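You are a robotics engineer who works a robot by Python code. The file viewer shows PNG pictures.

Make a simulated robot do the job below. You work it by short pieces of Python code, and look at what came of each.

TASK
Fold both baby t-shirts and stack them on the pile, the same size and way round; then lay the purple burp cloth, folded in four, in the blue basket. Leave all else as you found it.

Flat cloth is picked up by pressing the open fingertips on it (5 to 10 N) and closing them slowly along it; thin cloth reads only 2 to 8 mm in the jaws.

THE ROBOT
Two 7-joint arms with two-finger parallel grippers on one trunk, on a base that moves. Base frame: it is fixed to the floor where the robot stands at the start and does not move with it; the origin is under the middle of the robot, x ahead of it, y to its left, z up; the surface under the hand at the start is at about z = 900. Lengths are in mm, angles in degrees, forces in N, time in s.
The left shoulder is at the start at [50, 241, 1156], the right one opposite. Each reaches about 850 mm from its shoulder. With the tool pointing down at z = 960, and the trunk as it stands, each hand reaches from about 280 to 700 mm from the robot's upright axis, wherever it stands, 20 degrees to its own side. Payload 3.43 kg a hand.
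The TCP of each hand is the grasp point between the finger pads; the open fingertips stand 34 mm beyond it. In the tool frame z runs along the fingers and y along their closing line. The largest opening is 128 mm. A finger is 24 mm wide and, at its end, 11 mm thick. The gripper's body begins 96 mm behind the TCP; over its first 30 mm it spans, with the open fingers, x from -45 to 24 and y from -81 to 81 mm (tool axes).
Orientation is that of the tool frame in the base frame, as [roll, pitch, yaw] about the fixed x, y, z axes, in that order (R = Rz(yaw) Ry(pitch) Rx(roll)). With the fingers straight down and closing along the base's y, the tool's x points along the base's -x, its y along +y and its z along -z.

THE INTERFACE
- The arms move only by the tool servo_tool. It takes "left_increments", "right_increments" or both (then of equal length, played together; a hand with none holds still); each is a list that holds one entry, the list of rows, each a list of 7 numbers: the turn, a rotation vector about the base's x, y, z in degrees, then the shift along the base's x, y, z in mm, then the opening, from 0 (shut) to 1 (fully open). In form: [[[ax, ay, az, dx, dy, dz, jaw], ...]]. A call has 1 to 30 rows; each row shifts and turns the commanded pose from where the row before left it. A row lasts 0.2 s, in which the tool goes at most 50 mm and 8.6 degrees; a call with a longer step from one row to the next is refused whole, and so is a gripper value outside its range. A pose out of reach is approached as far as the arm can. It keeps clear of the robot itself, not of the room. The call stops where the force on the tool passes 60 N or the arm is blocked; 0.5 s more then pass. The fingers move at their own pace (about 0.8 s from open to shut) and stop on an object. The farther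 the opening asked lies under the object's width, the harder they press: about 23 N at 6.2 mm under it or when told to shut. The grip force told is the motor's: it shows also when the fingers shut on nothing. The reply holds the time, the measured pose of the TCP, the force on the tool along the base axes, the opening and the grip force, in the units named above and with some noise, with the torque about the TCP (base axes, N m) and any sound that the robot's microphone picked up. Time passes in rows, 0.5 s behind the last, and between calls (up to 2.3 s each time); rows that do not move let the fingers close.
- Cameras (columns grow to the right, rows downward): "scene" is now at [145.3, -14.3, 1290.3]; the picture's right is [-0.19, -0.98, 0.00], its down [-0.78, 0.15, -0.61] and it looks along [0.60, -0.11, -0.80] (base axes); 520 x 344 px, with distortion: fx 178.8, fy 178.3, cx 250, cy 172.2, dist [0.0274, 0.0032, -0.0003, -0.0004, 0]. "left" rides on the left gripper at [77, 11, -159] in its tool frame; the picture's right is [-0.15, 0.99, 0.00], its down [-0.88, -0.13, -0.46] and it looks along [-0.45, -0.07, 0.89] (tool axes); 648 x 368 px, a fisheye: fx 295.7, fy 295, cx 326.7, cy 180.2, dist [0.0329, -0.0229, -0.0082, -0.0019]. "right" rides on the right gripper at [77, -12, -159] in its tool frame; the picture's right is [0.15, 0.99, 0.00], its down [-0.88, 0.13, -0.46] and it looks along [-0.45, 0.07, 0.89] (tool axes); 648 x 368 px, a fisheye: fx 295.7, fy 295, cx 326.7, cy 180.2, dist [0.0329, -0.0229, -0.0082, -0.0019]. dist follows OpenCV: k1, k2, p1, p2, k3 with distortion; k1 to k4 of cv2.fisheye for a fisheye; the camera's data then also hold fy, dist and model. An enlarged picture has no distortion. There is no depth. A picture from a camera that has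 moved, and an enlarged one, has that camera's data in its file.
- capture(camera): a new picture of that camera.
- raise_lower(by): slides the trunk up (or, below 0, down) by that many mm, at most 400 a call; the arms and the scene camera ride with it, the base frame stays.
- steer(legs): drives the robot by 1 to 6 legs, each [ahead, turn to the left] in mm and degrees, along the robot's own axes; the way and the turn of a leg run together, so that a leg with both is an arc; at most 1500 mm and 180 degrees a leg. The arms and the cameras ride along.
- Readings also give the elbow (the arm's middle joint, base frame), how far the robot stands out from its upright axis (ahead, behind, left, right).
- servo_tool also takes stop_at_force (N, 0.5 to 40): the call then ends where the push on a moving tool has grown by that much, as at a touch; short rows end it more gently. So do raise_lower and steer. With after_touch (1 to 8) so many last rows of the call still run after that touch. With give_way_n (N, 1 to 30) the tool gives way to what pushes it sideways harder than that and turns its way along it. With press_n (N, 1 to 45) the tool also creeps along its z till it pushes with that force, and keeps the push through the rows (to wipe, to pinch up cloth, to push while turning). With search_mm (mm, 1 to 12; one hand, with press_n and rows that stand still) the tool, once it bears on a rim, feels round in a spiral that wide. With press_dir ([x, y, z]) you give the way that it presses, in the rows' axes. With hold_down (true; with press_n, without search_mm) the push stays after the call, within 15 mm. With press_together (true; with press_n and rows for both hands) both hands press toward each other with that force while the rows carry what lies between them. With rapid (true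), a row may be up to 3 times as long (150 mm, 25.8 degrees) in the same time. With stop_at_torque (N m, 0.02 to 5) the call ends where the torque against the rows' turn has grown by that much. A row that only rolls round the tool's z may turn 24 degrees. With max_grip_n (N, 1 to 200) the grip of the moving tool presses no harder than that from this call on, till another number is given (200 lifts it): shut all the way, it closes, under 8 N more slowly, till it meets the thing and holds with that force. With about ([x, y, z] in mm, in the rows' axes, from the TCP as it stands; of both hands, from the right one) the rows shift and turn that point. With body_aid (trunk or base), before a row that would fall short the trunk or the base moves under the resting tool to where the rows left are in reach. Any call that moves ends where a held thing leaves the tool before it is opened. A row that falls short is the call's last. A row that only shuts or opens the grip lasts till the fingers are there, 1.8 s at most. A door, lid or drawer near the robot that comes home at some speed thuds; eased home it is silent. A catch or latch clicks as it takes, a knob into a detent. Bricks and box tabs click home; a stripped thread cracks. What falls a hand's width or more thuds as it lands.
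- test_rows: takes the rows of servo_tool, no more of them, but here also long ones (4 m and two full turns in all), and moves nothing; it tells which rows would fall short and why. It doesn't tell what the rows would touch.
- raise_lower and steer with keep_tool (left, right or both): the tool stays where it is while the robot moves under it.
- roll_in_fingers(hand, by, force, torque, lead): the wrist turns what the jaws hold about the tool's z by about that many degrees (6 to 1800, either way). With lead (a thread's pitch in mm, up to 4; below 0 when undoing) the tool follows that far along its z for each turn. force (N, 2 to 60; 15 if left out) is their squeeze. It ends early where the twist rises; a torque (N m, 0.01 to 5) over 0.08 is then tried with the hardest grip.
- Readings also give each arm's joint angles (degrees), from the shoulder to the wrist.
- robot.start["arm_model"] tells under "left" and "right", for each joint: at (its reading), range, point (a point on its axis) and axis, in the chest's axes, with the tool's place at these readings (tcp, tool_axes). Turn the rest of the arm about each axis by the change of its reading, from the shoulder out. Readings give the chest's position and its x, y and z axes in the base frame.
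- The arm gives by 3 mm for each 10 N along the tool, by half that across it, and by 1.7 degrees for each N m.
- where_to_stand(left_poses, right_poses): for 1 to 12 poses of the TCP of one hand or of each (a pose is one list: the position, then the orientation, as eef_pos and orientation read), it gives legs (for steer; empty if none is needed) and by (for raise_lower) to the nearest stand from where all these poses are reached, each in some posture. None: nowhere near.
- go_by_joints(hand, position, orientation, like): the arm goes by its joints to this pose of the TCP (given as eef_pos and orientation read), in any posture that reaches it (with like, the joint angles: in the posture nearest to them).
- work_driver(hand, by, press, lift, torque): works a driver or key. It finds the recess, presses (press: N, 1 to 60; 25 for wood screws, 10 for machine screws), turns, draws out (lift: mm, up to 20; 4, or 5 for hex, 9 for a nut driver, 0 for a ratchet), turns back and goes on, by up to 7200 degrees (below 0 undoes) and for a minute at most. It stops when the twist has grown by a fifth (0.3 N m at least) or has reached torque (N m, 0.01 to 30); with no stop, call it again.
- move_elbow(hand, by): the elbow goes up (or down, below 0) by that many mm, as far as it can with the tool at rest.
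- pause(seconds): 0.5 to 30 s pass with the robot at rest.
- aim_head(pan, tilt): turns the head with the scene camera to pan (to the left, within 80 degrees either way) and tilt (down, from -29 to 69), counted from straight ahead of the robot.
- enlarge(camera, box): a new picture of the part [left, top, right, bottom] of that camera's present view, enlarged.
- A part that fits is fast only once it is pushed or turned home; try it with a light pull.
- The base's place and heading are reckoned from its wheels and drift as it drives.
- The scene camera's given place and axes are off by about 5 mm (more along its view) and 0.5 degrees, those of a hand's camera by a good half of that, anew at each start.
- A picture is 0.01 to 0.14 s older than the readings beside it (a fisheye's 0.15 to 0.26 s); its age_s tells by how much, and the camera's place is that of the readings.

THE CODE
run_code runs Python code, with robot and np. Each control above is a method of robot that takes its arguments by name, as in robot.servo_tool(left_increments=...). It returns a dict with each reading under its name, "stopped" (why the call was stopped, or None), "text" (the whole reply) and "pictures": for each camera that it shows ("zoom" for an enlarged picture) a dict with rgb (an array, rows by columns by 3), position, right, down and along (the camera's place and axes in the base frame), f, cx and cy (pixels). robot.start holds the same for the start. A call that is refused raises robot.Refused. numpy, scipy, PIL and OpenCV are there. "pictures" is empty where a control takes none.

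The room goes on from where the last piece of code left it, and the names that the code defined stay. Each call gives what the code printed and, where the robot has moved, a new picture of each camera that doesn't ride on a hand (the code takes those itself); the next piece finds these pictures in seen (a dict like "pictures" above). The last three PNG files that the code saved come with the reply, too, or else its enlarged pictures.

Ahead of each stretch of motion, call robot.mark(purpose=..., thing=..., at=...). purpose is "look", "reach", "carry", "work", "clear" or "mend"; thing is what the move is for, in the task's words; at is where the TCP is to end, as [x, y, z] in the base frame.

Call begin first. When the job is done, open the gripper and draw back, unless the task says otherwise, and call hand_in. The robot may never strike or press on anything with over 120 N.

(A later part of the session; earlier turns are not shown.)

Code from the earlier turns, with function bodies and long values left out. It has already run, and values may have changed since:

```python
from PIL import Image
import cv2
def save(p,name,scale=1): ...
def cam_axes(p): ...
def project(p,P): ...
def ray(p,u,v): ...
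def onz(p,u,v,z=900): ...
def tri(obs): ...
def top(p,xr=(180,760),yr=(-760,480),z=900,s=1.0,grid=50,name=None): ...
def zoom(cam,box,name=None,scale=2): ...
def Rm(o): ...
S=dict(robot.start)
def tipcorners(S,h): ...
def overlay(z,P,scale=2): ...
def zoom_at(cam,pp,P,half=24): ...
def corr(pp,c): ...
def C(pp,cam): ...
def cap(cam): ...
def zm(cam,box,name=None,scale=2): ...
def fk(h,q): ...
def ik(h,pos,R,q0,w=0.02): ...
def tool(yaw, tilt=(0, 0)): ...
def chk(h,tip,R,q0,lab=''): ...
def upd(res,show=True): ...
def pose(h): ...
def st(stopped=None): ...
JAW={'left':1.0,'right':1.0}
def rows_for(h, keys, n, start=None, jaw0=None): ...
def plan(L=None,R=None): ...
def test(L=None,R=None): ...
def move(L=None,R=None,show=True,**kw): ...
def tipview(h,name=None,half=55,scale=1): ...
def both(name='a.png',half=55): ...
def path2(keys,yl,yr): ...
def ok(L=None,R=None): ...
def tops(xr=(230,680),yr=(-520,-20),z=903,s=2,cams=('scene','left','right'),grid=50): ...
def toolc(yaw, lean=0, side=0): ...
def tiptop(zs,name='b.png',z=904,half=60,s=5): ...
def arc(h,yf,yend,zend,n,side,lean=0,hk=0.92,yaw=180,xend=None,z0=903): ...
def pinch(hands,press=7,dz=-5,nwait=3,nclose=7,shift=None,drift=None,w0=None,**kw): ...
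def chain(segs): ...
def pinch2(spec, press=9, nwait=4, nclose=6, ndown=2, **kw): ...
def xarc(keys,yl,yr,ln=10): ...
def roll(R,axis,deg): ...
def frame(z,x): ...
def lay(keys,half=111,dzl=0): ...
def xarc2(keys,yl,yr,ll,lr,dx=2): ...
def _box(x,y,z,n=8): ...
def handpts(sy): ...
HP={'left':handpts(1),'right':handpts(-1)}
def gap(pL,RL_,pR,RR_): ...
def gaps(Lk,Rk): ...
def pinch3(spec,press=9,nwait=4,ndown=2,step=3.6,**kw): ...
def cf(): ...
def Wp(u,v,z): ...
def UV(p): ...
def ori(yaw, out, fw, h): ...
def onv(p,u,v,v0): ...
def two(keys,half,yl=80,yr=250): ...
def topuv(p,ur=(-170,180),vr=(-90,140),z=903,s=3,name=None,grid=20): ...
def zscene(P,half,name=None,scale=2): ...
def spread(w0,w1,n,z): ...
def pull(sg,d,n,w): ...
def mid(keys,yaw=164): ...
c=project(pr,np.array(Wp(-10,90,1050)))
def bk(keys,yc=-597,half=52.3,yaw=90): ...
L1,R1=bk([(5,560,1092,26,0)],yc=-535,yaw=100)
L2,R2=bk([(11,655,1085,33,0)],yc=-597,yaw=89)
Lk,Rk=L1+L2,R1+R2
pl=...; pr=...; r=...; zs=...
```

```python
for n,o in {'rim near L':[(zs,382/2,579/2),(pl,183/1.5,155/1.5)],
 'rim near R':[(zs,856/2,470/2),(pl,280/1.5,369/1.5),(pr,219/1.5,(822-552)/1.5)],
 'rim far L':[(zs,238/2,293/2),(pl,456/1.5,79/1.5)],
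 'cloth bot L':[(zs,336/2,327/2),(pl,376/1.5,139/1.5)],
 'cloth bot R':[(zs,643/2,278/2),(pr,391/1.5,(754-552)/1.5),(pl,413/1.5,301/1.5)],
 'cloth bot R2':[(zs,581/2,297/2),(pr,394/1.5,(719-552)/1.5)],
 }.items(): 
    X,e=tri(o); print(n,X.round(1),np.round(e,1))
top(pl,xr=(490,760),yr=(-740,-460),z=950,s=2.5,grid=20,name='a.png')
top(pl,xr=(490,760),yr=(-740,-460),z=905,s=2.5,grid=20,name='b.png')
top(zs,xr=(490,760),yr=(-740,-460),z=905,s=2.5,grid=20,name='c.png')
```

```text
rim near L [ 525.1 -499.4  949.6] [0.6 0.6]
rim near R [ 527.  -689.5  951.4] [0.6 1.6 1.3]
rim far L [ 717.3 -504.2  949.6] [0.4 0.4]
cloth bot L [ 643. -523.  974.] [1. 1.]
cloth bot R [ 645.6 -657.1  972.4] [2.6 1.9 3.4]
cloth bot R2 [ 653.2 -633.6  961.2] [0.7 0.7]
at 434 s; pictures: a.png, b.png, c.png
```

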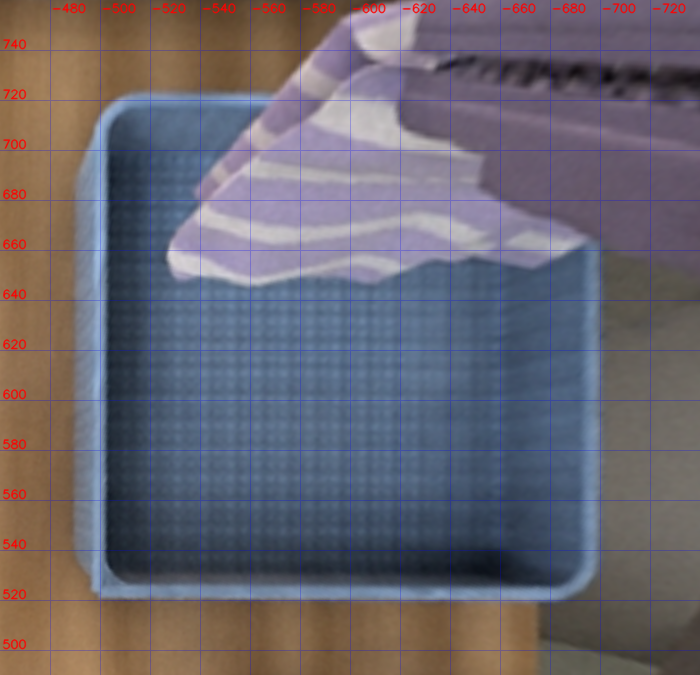

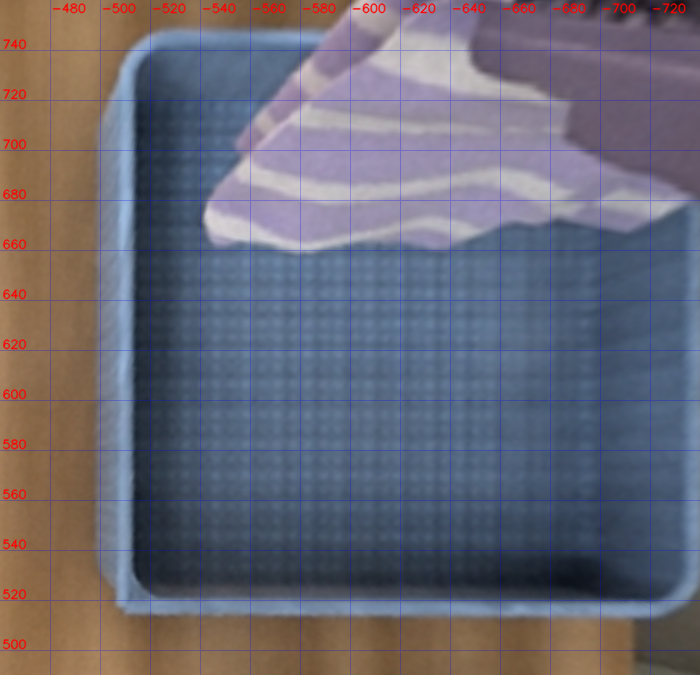

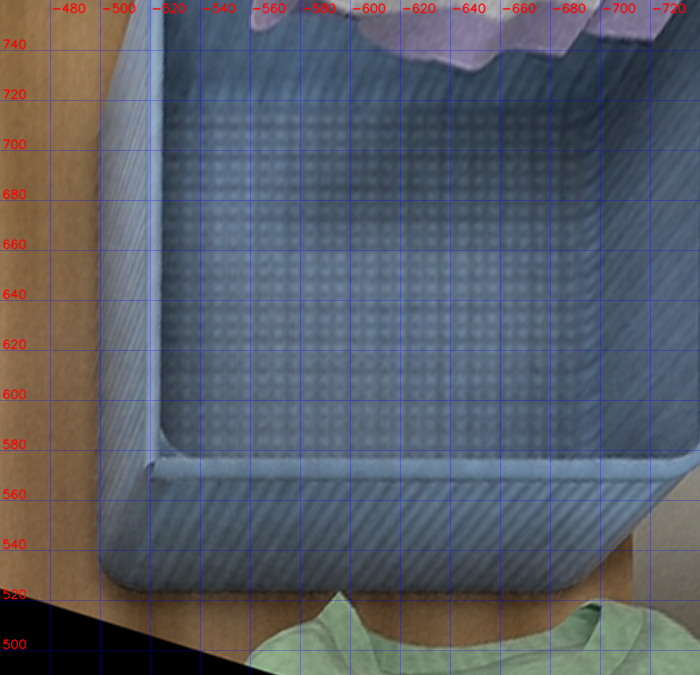

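```python
def bk(keys,yc=-597,half=52.3,yaw=90,ln=12.5):
    e=np.array([np.cos(np.radians(yaw)),np.sin(np.radians(yaw))])
    return ([(t,[x+half*e[0],yc+half*e[1],z],toolc(yaw,ln,sd),j) for t,x,z,sd,j in keys],[(t,[x-half*e[0],yc-half*e[1],z],toolc(yaw,-ln,sd),j) for t,x,z,sd,j in keys])
Lk,Rk=bk([(4,694,1052,36,0),(7,692,1024,36,0),(10,657,1001,33,0),(13,618,969,28,0),(16,593,938,23,0),(19,583,921,19,0)],yc=-603,yaw=90)
print(gaps(Lk,Rk))
def clear_pile(p,R,h):
    A=(HP[h]-[0,0,34])@R.T+np.array(p); m=(A[:,0]<470)&(A[:,1]<-510); return round(A[m,2].min()) if m.any() else None
print([(clear_pile(a[1],a[2],'left'),clear_pile(b[1],b[2],'right')) for a,b in zip(Lk,Rk)])
if ok(Lk,Rk):
    robot.mark(purpose='carry',thing='purple burp cloth, folded in four',at=[572,-662,952])
    r=move(Lk,Rk)
    zs=zscene([625,-597,940],55,'a.png')
    pl=cap('left'); pr=cap('right'); Image.fromarray(np.vstack([pl['rgb'],pr['rgb']]).astype(np.uint8)).resize((972,1104),Image.LANCZOS).save('c.png')
    top(pr,xr=(490,760),yr=(-740,-460),z=908,s=2.5,grid=20,name='b.png')
```

```text
[10, 12, 14, 15, 15, 15, 15, 16, 17, 18, 19, 21, 22, 24, 25, 26, 28, 29, 29]
[(1284, 1262), (1249, 1234), (1190, 1188), (1070, 1063), (1020, 1014), (1011, 1005)]
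every row is in reach
t 438.8 stopped None base [30.7, -284.8, -21.0] chest [27.3, -284.5, 1155.6]
  left tip [ 582.9 -551.1  921.2] ori [161.0, 12.4, 90.2] F [-0.9, -1.9, 3.4] w 2.3 g 22.7 q [94, 1, -94, 64, 77, -75, -1]
  right tip [ 582.6 -655.3  920.9] ori [160.9, -12.6, 90.2] F [-0.2, 0.1, 0.4] w 2.3 g 22.8 q [99, 30, -104, 64, -70, 64, -78]
at 439 s; pictures: scene, a.png, c.png, b.png
```

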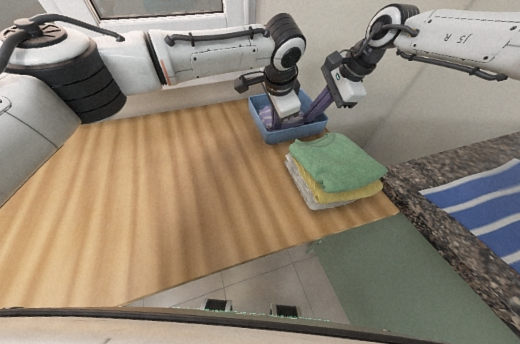

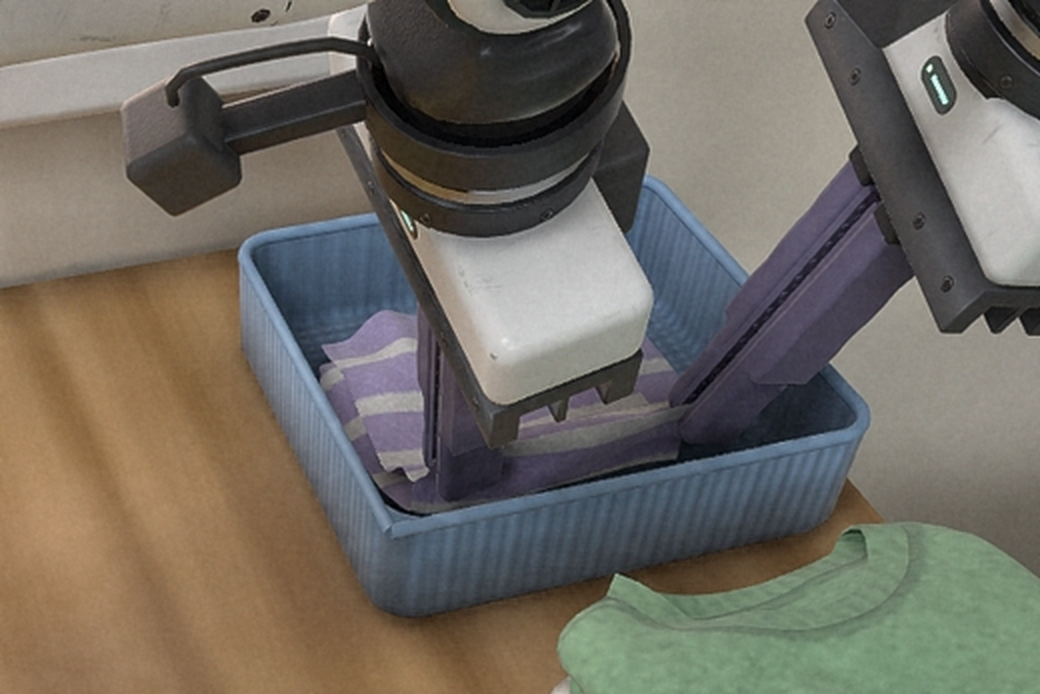

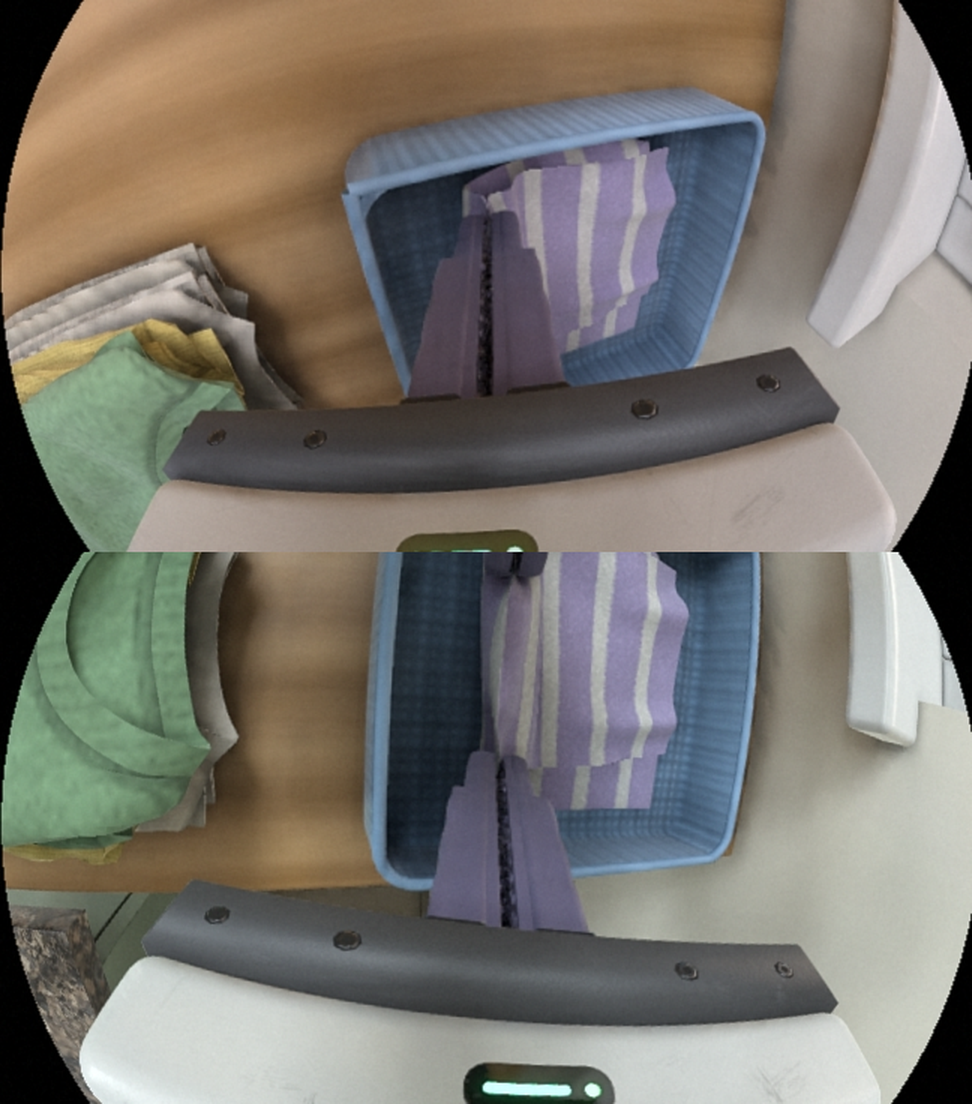

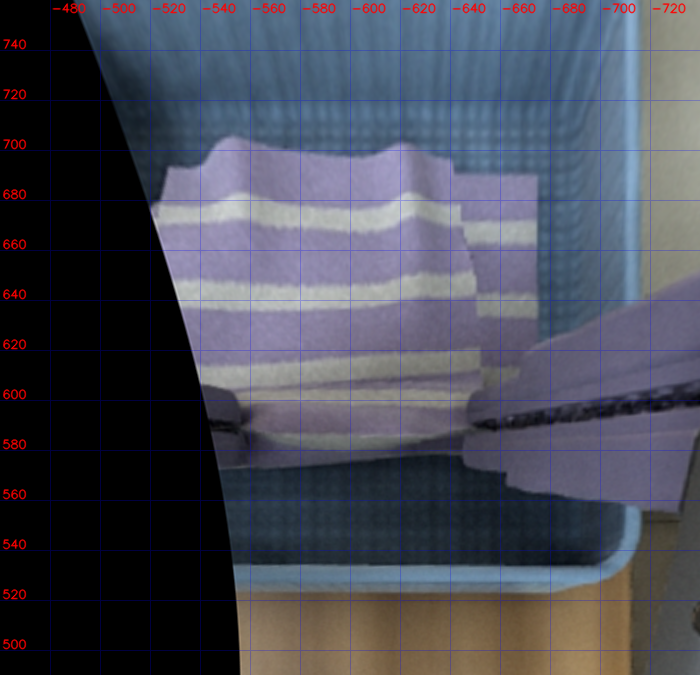

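```python
Lk,Rk=bk([(2,579,916,19,0),(4,577,916,19,10),(6,573,918,18,20),(9,562,930,15,20),(11,558,955,14,20),(16,560,1050,14,24)],yc=-603)
def clear_basket(p,R,h,jaw):
    f=np.vstack([_box((-12,12),(s*jaw/2,s*(jaw/2+11)),(-24,0),3) for s in(1,-1)]+[_box((-13,13),(s*jaw/2,s*(jaw/2+19)),(-130,-24),3) for s in(1,-1)])
    A=f@R.T+np.array(p); A=A[A[:,2]<954]
    return None if not len(A) else (round(A[:,0].min()-526),round(-503-A[:,1].max()),round(A[:,1].min()+694))
print([(clear_basket(a[1],a[2],'left',a[3]),clear_basket(b[1],b[2],'right',b[3])) for a,b in zip(Lk,Rk)])
print([(clear_pile(a[1],a[2],'left'),clear_pile(b[1],b[2],'right')) for a,b in zip(Lk,Rk)])
print(ok(Lk,Rk))
```

```text
[((19, 26, 131), (19, 140, 17)), ((12, 26, 130), (12, 139, 17)), ((5, 26, 130), (5, 139, 17)), ((-1, 29, 130), (-1, 139, 20)), ((10, 36, 130), (10, 139, 27)), (None, None)]
[(1006, 1000), (1006, 1000), (1010, 1004), (1028, 1022), (1055, 1049), (1150, 1144)]
every row is in reach
True
at 439 s; pictures: scene
```

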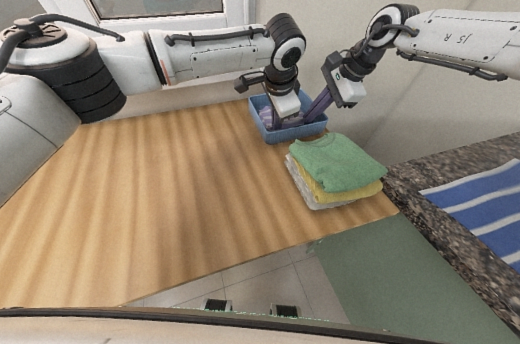

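```python
Lk,Rk=bk([(2,580,916,17,0),(4,578,916,15,9),(6,574,918,13,17),(9,563,930,9,17),(11,559,955,8,17),(16,565,1050,12,24)],yc=-603)
print([(clear_basket(a[1],a[2],'left',a[3]),clear_basket(b[1],b[2],'right',b[3])) for a,b in zip(Lk,Rk)])
if ok(Lk,Rk):
    robot.mark(purpose='clear',thing='purple burp cloth, folded in four',at=[558,-662,1082])
    r=move(Lk,Rk)
    zs=zscene([625,-597,930],45,'a.png')
    pl=cap('left'); pr=cap('right')
    c=project(pl,np.array([622,-598,910.])); zl=zm('left',[c[0]-100,c[1]-100,c[0]+100,c[1]+100],'b.png',1.5)
    c=project(pr,np.array([622,-598,910.])); zr=zm('right',[c[0]-100,max(0,c[1]-100),c[0]+100,c[1]+100],'c.png',1.5)
```

```text
[((22, 26, 131), (22, 140, 17)), ((17, 26, 131), (17, 140, 17)), ((11, 27, 131), (11, 140, 18)), ((5, 29, 131), (5, 140, 20)), ((13, 36, 137), (13, 146, 27)), (None, None)]
every row is in reach
t 442.8 stopped None base [30.7, -284.8, -21.0] chest [27.1, -284.6, 1155.8]
  left tip [ 564.1 -550.5 1049.7] ori [168.1, 12.6, 89.9] F [-1.9, 0.5, 2.0] w 24.6 g 0.0 q [105, -2, -84, 53, 89, -88, -12]
  right tip [ 564.9 -655.7 1050.4] ori [168.4, -12.8, 89.8] F [0.1, -0.5, -2.5] w 23.9 g 0.0 q [109, 22, -99, 47, -64, 88, -83]
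at 443 s; pictures: scene, a.png, b.png, c.png
```

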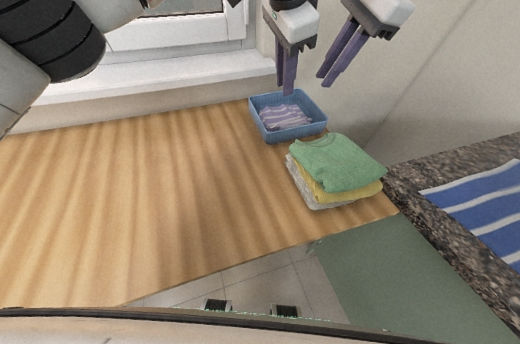

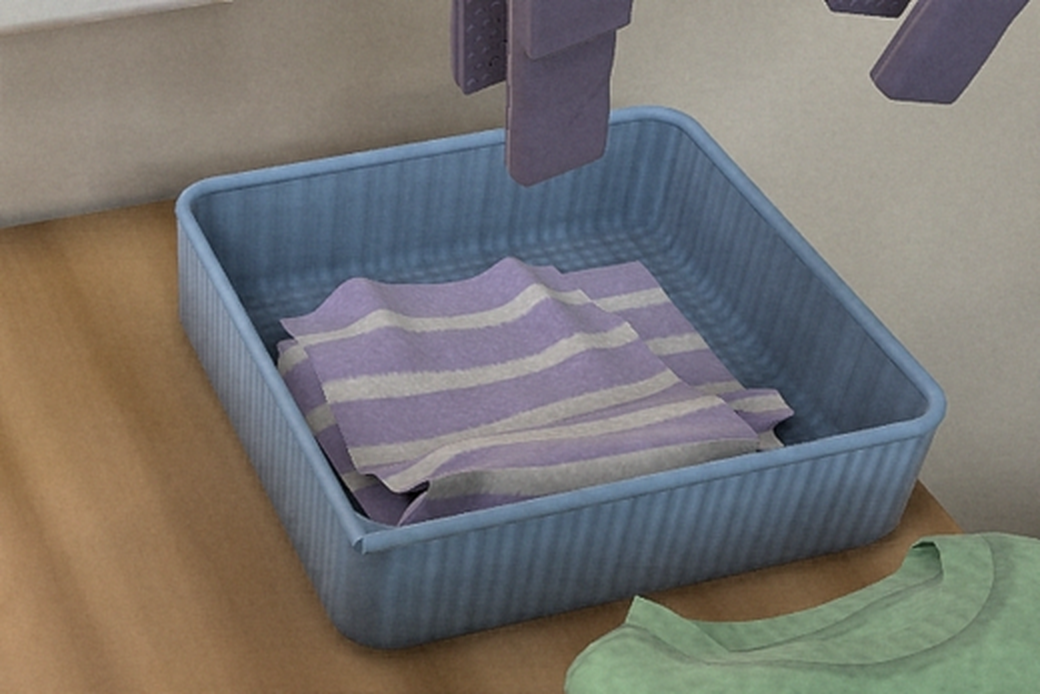

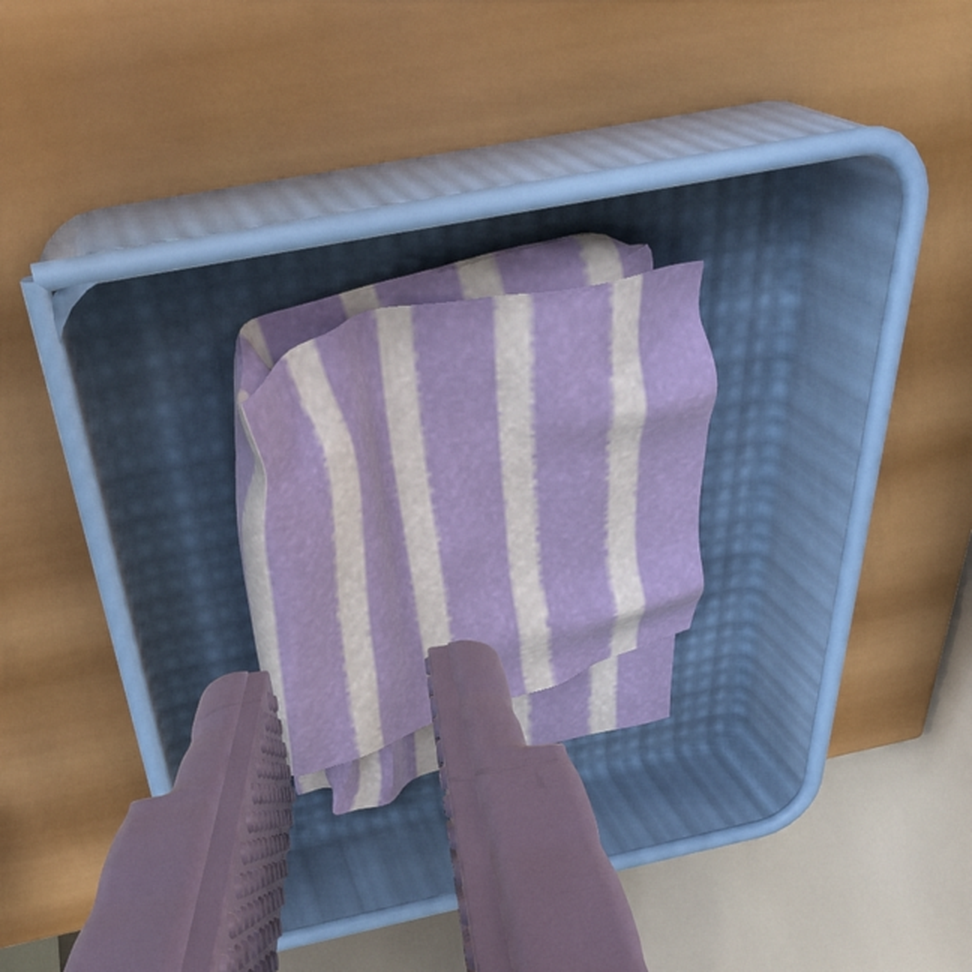

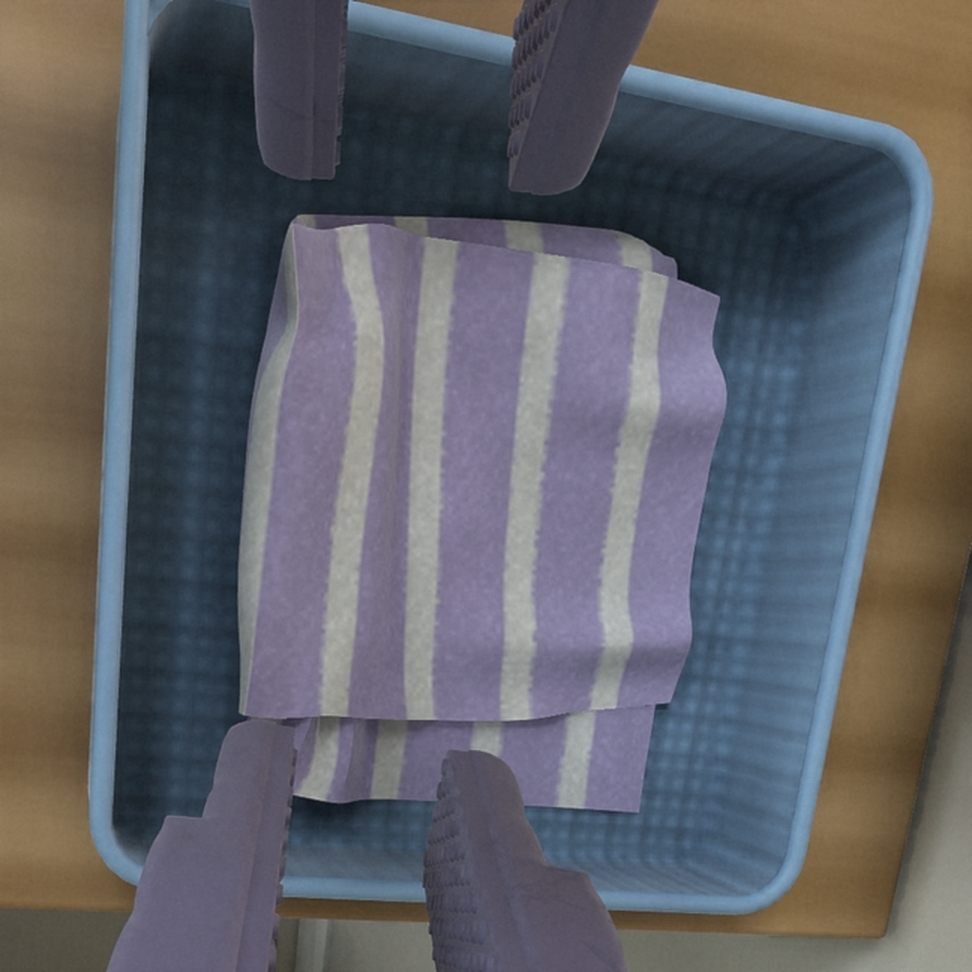

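```python
k=1.5
for n,o in {'top layer corner':[(zl,692/k,627/k),(zr,673/k,702/k)],
 'inner corner':[(zl,669/k,716/k),(zr,640/k,812/k),(zs,639/2,261/2)],
 'fold1 far end top':[(zl,702/k,261/k),(zr,720/k,296/k),(zs,280/2,319/2)],
 'fold1 far end bottom':[(zl,649/k,245/k),(zr,677/k,260/k)],
 'centre (fold corner)':[(zl,243/k,400/k),(zr,296/k,224/k),(zs,430/2,482/2)],
 'fold2 right top':[(zl,293/k,776/k),(zr,244/k,714/k)],
 'inner fold2 right':[(zl,335/k,813/k),(zs,795/2,412/2)],
 'wave1':[(zl,717/k,385/k),(zr,727/k,395/k),(zs,355/2,278/2)],
 'wave2':[(zl,703/k,585/k),(zr,692/k,635/k),(zs,512/2,257/2)],
 'bottom s1 left':[(zl,590/k,234/k),(zr,625/k,233/k)],
 'bottom s3 left':[(zl,357/k,289/k),(zr,410/k,217/k)],
 'top s3 left':[(zl,395/k,306/k),(zr,441/k,240/k)],
 'top s3 right':[(zl,540/k,691/k),(zr,513/k,719/k)],
 }.items(): 
    X,e=tri(o); print(n,X.round(1),np.round(e,1))
top(zr,xr=(510,730),yr=(-710,-490),z=912,s=4,grid=20,name='a.png')
```

```text
top layer corner [ 695.2 -642.4  912.2] [0.1 0.1]
inner corner [ 691.8 -678.1  907.5] [0.7 1.1 1.1]
fold1 far end top [ 688.6 -531.6  913.2] [0.3 0.6 0.5]
fold1 far end bottom [ 673.1 -525.   915.8] [0.3 0.3]
centre (fold corner) [ 564.8 -537.9  932.8] [0.4 1.2 0.8]
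fold2 right top [ 562.3 -654.   927.1] [0.2 0.2]
inner fold2 right [ 573.8 -676.   921.4] [0.1 0.1]
wave1 [ 688.9 -559.4  925.1] [0.9 1.2 1.4]
wave2 [ 693.7 -623.6  918.5] [0.8 1.4 1.7]
bottom s1 left [ 657.8 -520.4  914.3] [0.1 0.1]
bottom s3 left [ 599.1 -524.7  910.5] [0.1 0.1]
top s3 left [ 607.5 -529.4  913. ] [0. 0.]
top s3 right [ 643.2 -650.8  916.3] [0.4 0.4]
at 443 s; pictures: a.png
```

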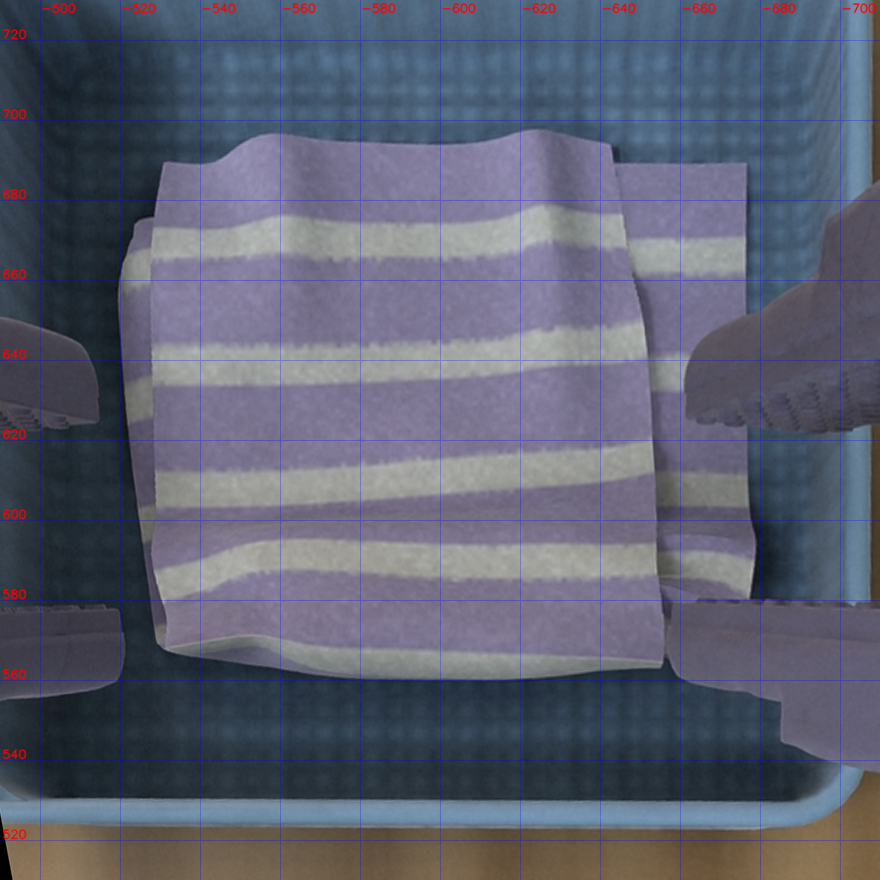

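```python
RS=toolc(180,26,-0.2)
Lk=[(6,[510,-450,1075],toolc(100,10,8),30),(14,[430,-260,1080],toolc(125,5,0),45),(20,[400,-170,1080],toolc(135,0,0),60)]
Rk=[(4,[570,-660,1055],toolc(100,-10,12),30),(10,[610,-640,1045],toolc(138,6,14),60),(17,[672,-595,985],toolc(176,24,2),86),(20,[690,-588,940],RS,86)]
print(gaps(Lk,Rk)); print([clear_pile(b[1],b[2],'right') for b in Rk], clear_pile([692,-588,911],RS,'right'))
print(ok(Lk,Rk))
chain([{'right':([692,-588,911],RS),'left':([400,-170,1080],toolc(135))},{'right':([692,-576,911],RS)}]);
```

```text
[43, 57, 73, 90, 106, 120, 135, 154, 175, 197, 217, 234, 249, 264, 279, 290, 297, 305, 312, 317]
[1162, 1202, None, None] None
every row is in reach
True
every row is in reach
at 443 s; pictures: scene
```

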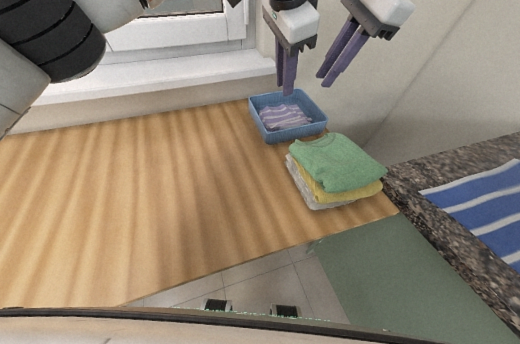

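```python
robot.mark(purpose='mend',thing='purple burp cloth, uneven top layer',at=[677,-588,942])
Rk2=Rk+[(23,[692,-588,921],RS,86)]
r=move(Lk,Rk2)
pr=cap('right'); c=project(pr,np.array([675,-590,910.])); zr=zm('right',[c[0]-135,max(0,c[1]-135),c[0]+135,c[1]+135],'a.png',1.6)
im=top(zr,xr=(600,730),yr=(-700,-500),z=911,s=5,grid=10)
p,R=pose('right'); w=S['right_width']/2
for sy in(1,-1):
    q=np.array([p+R@[sx*12,sy*(w+t),0] for sx,t in((1,0),(1,11),(-1,11),(-1,0))]); print(q.round(1))
    cv2.polylines(im,[np.int32(np.c_[(-500-q[:,1])*5,(730-q[:,0])*5])],True,(255,0,0),1)
Image.fromarray(im).save('b.png')
```

```text
t 447.8 stopped None base [30.7, -284.8, -21.0] chest [27.1, -284.6, 1156.1]
  left tip [ 400.1 -170.2 1079.7] ori [179.5, 0.0, 135.0] F [-1.0, -1.2, -0.2] w 60.7 g 0.1 q [119, 59, -80, 124, 122, -109, 47]
  right tip [ 691.9 -588.4  921.6] ori [-179.7, 26.0, -179.7] F [1.8, 0.3, 2.4] w 85.8 g 0.0 q [96, 4, -104, 39, -82, 60, -165]
[[ 681.  -545.6  916.2]
 [ 681.  -534.6  916.1]
 [ 702.5 -534.4  926.6]
 [ 702.6 -545.4  926.7]]
[[ 681.2 -631.4  916.6]
 [ 681.3 -642.4  916.6]
 [ 702.8 -642.2  927.2]
 [ 702.8 -631.2  927.1]]
at 448 s; pictures: scene, a.png, b.png
```

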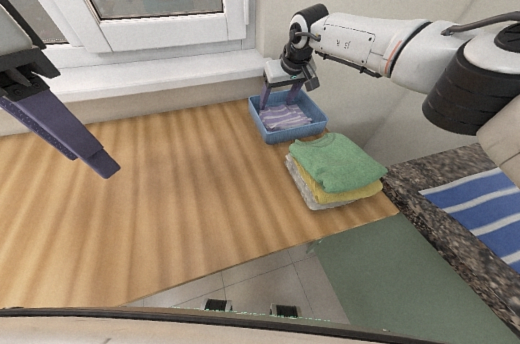

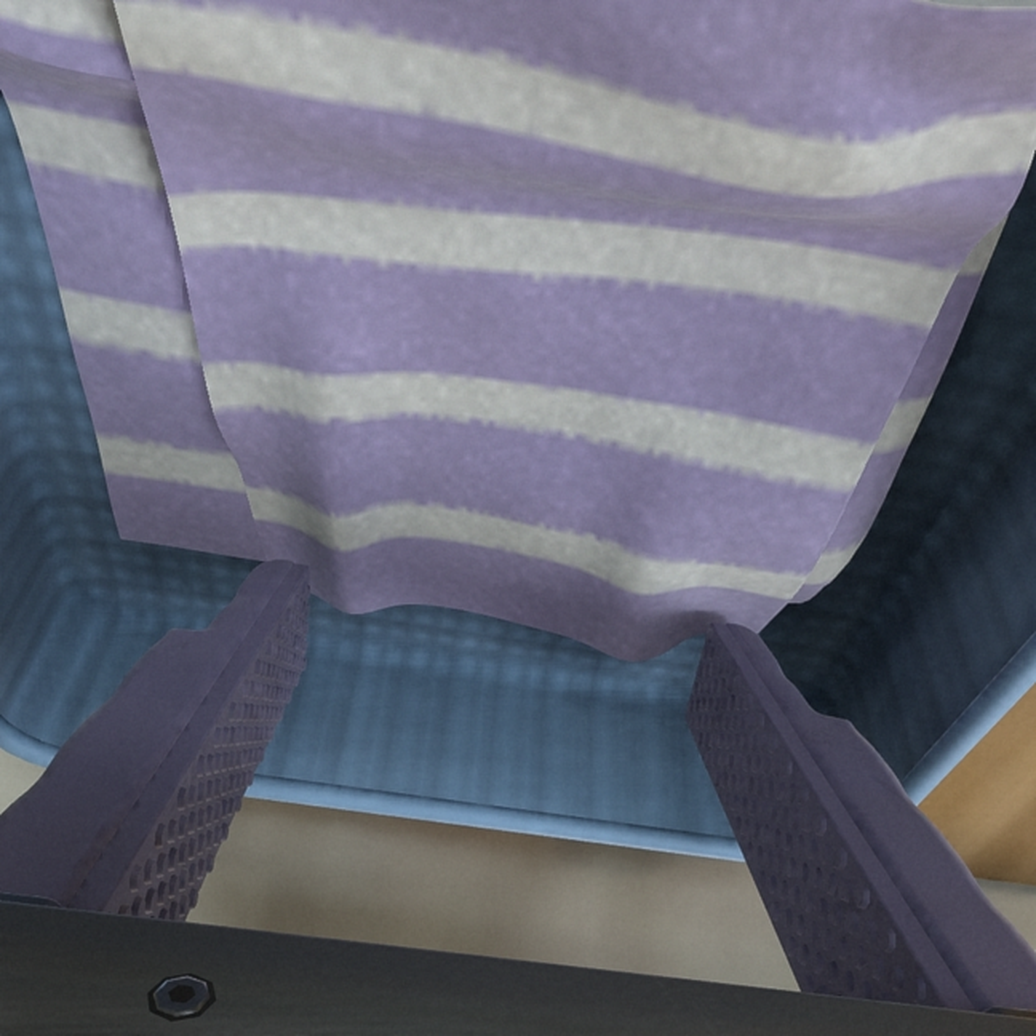

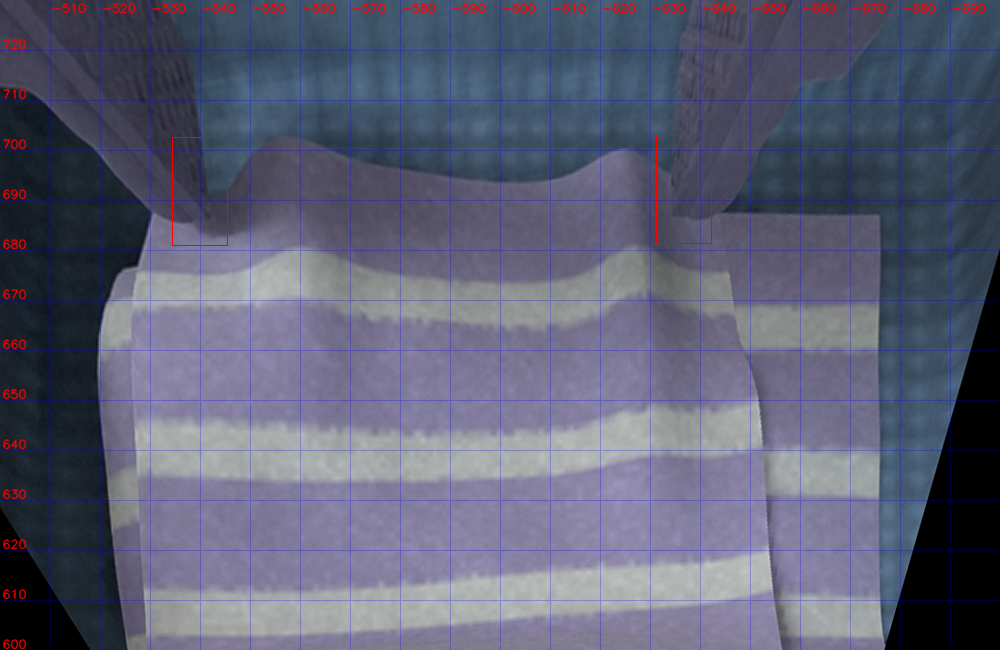

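```python
w=86/128
rows=[[0,0,0,-0.5,0,-4,w],[0,0,0,-0.5,0,-4,w]]+[[0,0,0,0,0,0,w]]*4+[[0,0,0,0,2.5,0,w]]*4+[[0,0,0,0,-2,0,(86+4*i)/128] for i in(1,2,3,4)]+[[0,0,0,0,0,0,102/128]]
robot.mark(purpose='mend',thing='purple burp cloth, uneven top layer',at=[676,-586,941])
r=robot.servo_tool(right_increments=[rows],press_n=4,press_dir=[0,0,-1]); JAW['right']=102/128; upd(r,True)
pr=cap('right'); c=project(pr,np.array([675,-590,910.])); zr=zm('right',[c[0]-145,max(0,c[1]-145),c[0]+145,c[1]+145],'a.png',1.6)
top(zr,xr=(580,730),yr=(-700,-500),z=911,s=5,grid=10,name='b.png')
zs=zscene([625,-597,930],45,'c.png')
```

```text
t 451.2 stopped None base [30.7, -284.8, -21.0] chest [26.7, -284.4, 1156.1]
  left tip [ 399.7 -170.  1079.8] ori [179.5, 0.0, 135.0] F [-0.6, -0.2, 0.4] w 60.7 g 0.1 q [118, 59, -80, 124, 122, -109, 47]
  right tip [ 691.4 -585.   911.5] ori [-179.5, 26.4, -179.8] F [2.2, 1.5, 5.1] w 102.6 g 0.0 q [95, 4, -105, 40, -84, 59, -163]
at 451 s; pictures: scene, a.png, b.png, c.png
```

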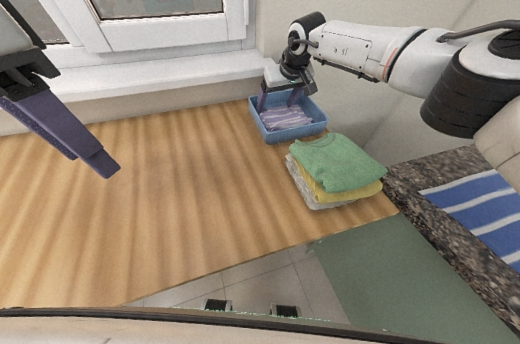

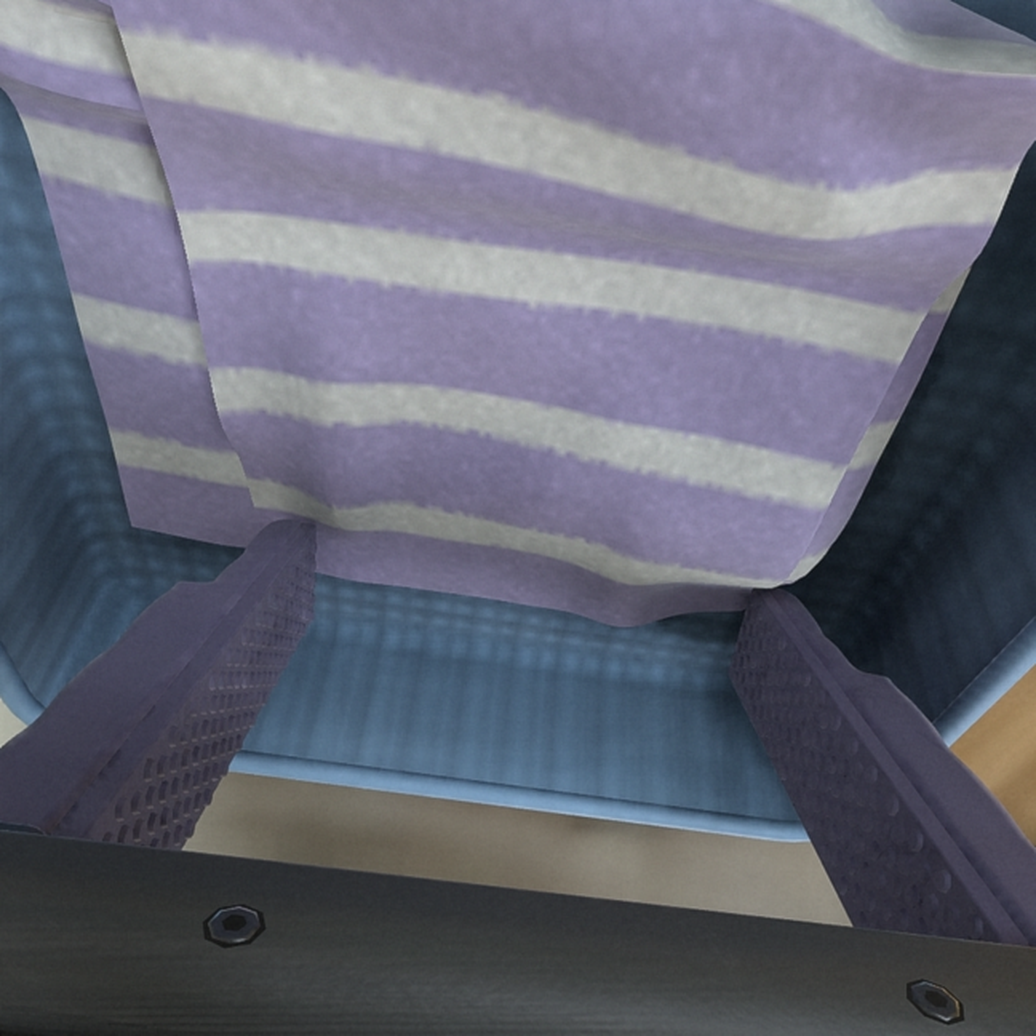

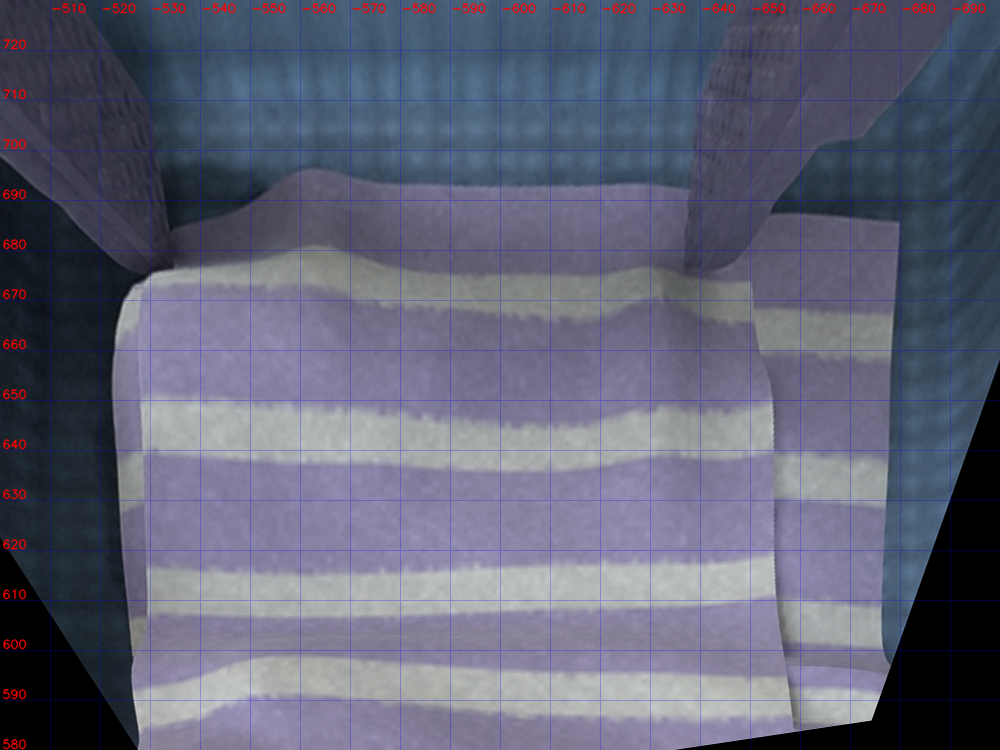

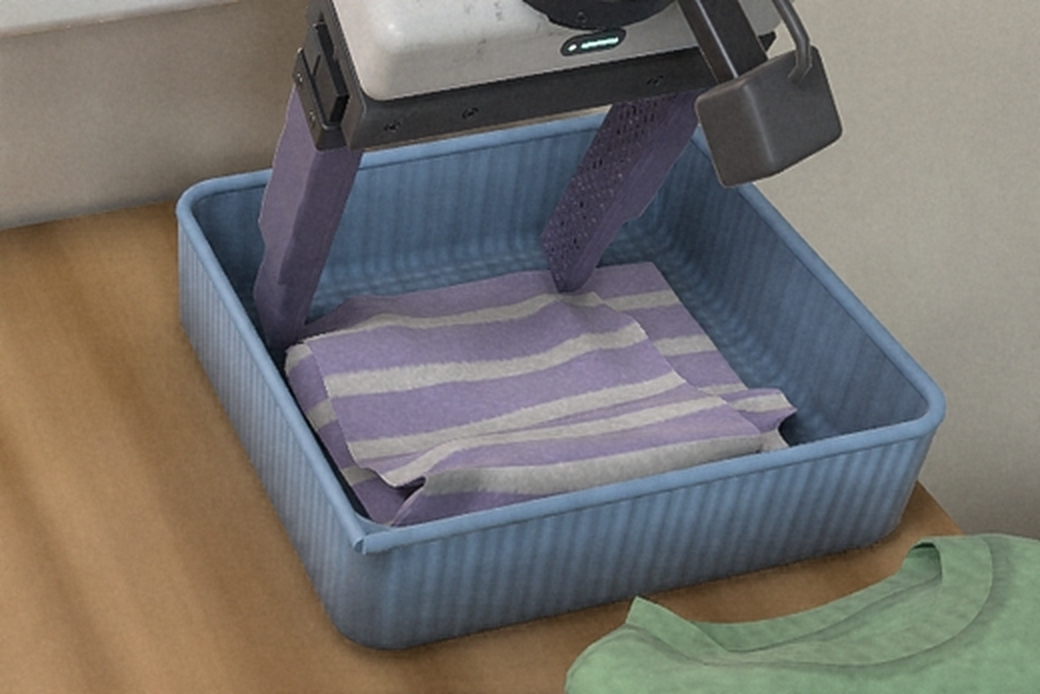

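```python
Rk=[(2,[689,-585,925],RS,100),(5,[672,-585,985],toolc(180,26),100),(10,[590,-540,1085],toolc(172,18),110),(16,[470,-450,1130],toolc(160,8),128)]
Lk=[(16,[400,-170,1080],None,128)]
print([clear_pile(b[1],b[2],'right') for b in Rk], gaps(Lk,Rk)[-3:])
if ok(Lk,Rk):
    robot.mark(purpose='clear',thing='purple burp cloth, folded in four',at=[466,-448,1164])
    r=move(Lk,Rk)
    zs=zscene([625,-597,930],42,'a.png'); zp=zscene([375,-597,960],62,'b.png')
    pr=cap('right'); save(pr,'c.png',1.6)
```

```text
[None, None, 1219, 1255] [151, 134, 125]
every row is in reach
t 454.7 stopped None base [30.7, -284.8, -21.0] chest [27.1, -284.6, 1155.9]
  left tip [ 400.  -170.  1079.7] ori [179.7, -0.1, 135.0] F [-1.7, -0.6, 1.3] w 127.7 g 0.0 q [118, 59, -80, 124, 122, -109, 47]
  right tip [ 469.4 -450.4 1127.4] ori [179.6, 7.8, 160.1] F [1.3, -0.3, -2.0] w 125.6 g 0.0 q [125, 8, -96, 73, -63, 96, -115]
at 455 s; pictures: scene, a.png, b.png, c.png
```

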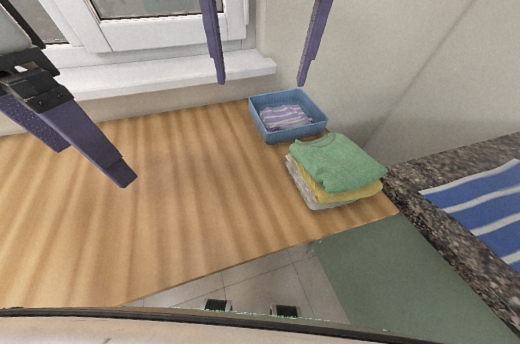

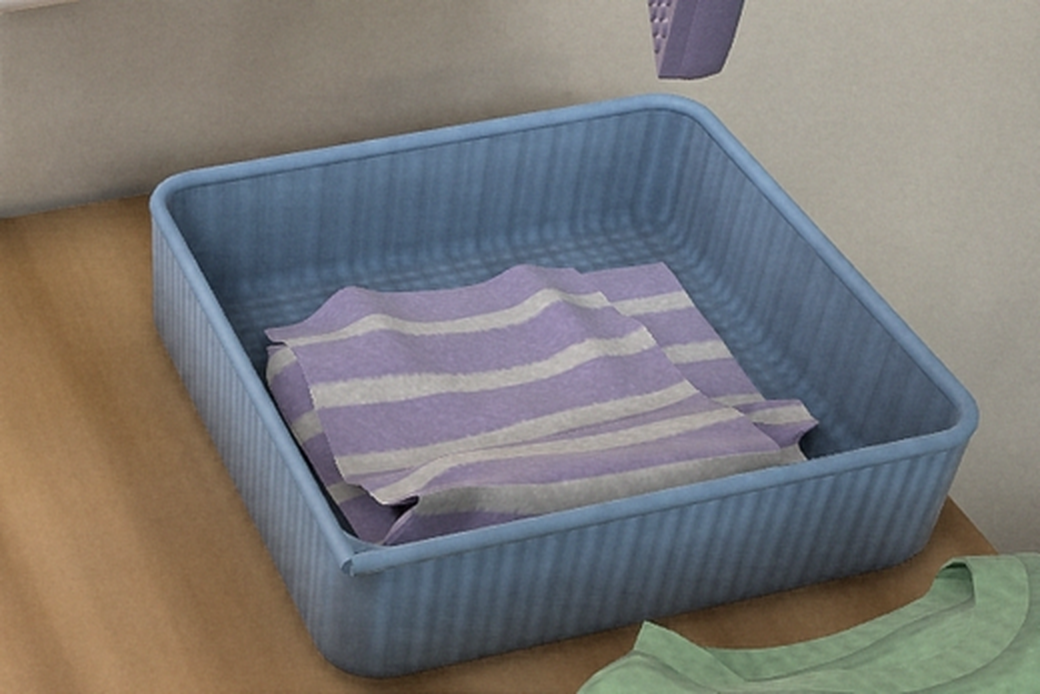

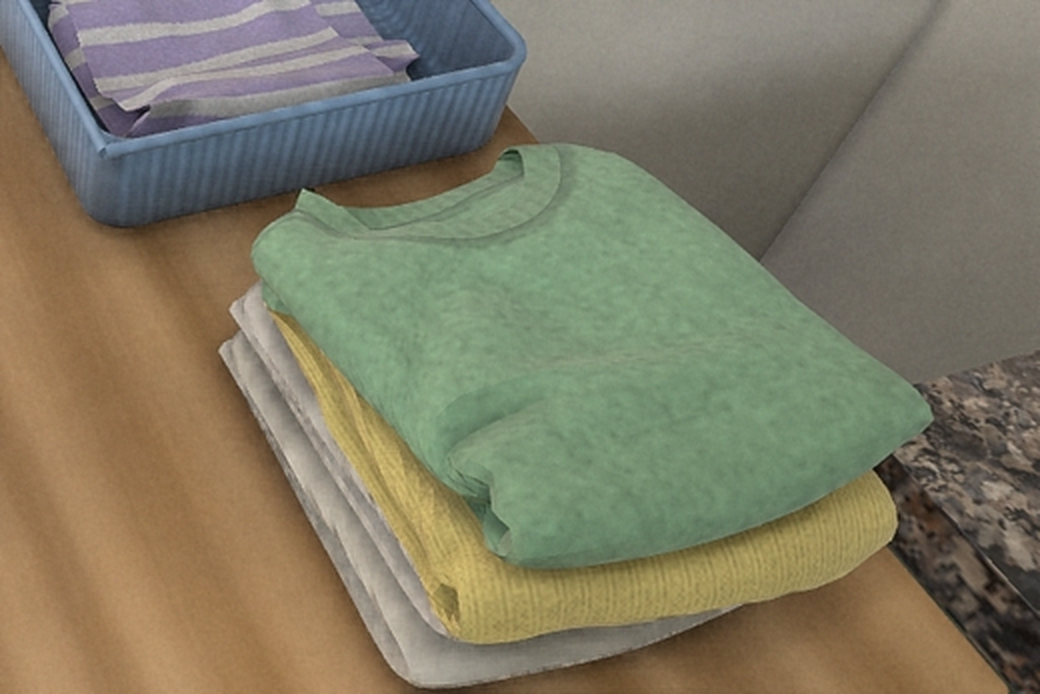

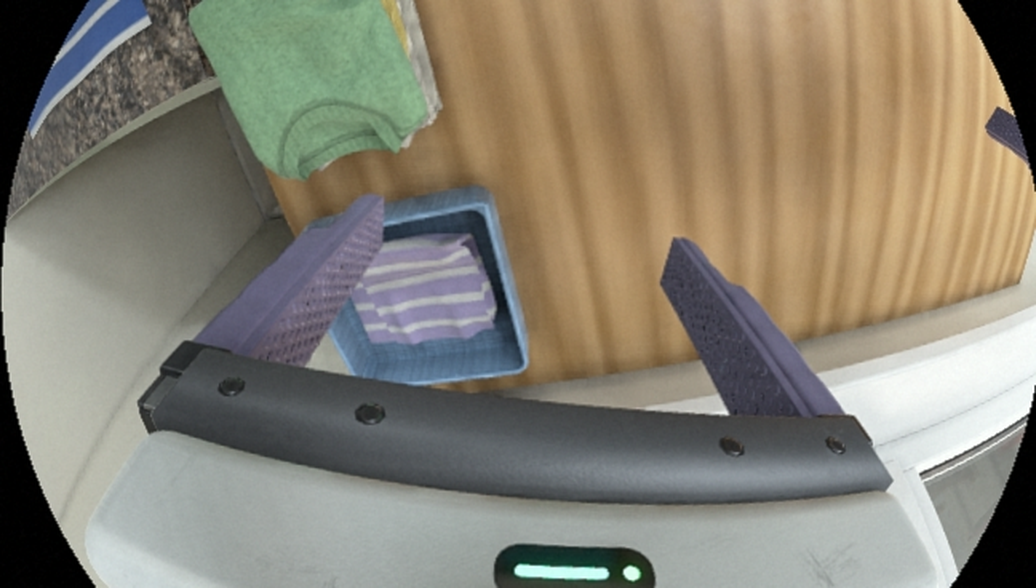

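```python
c=project(pr,np.array([625,-597,912.])); zr=zm('right',[c[0]-62,c[1]-62,c[0]+62,c[1]+62],'a.png',1.5)
top(zr,xr=(510,730),yr=(-710,-490),z=911,s=4,grid=20,name='b.png')
for n,u,v,z in[('top corner',577,270,911),('inner corner',663,263,908),('fold far',265,330,913),('rim near L',352,567,950)]:
    print(n,onz(zs,u/2,v/2,z).round(0))
```

```text
top corner [ 688. -649.  911.]
inner corner [ 687. -682.  908.]
fold far [ 684. -531.  913.]
rim near L [ 524. -499.  950.]
at 455 s; pictures: a.png, b.png
```

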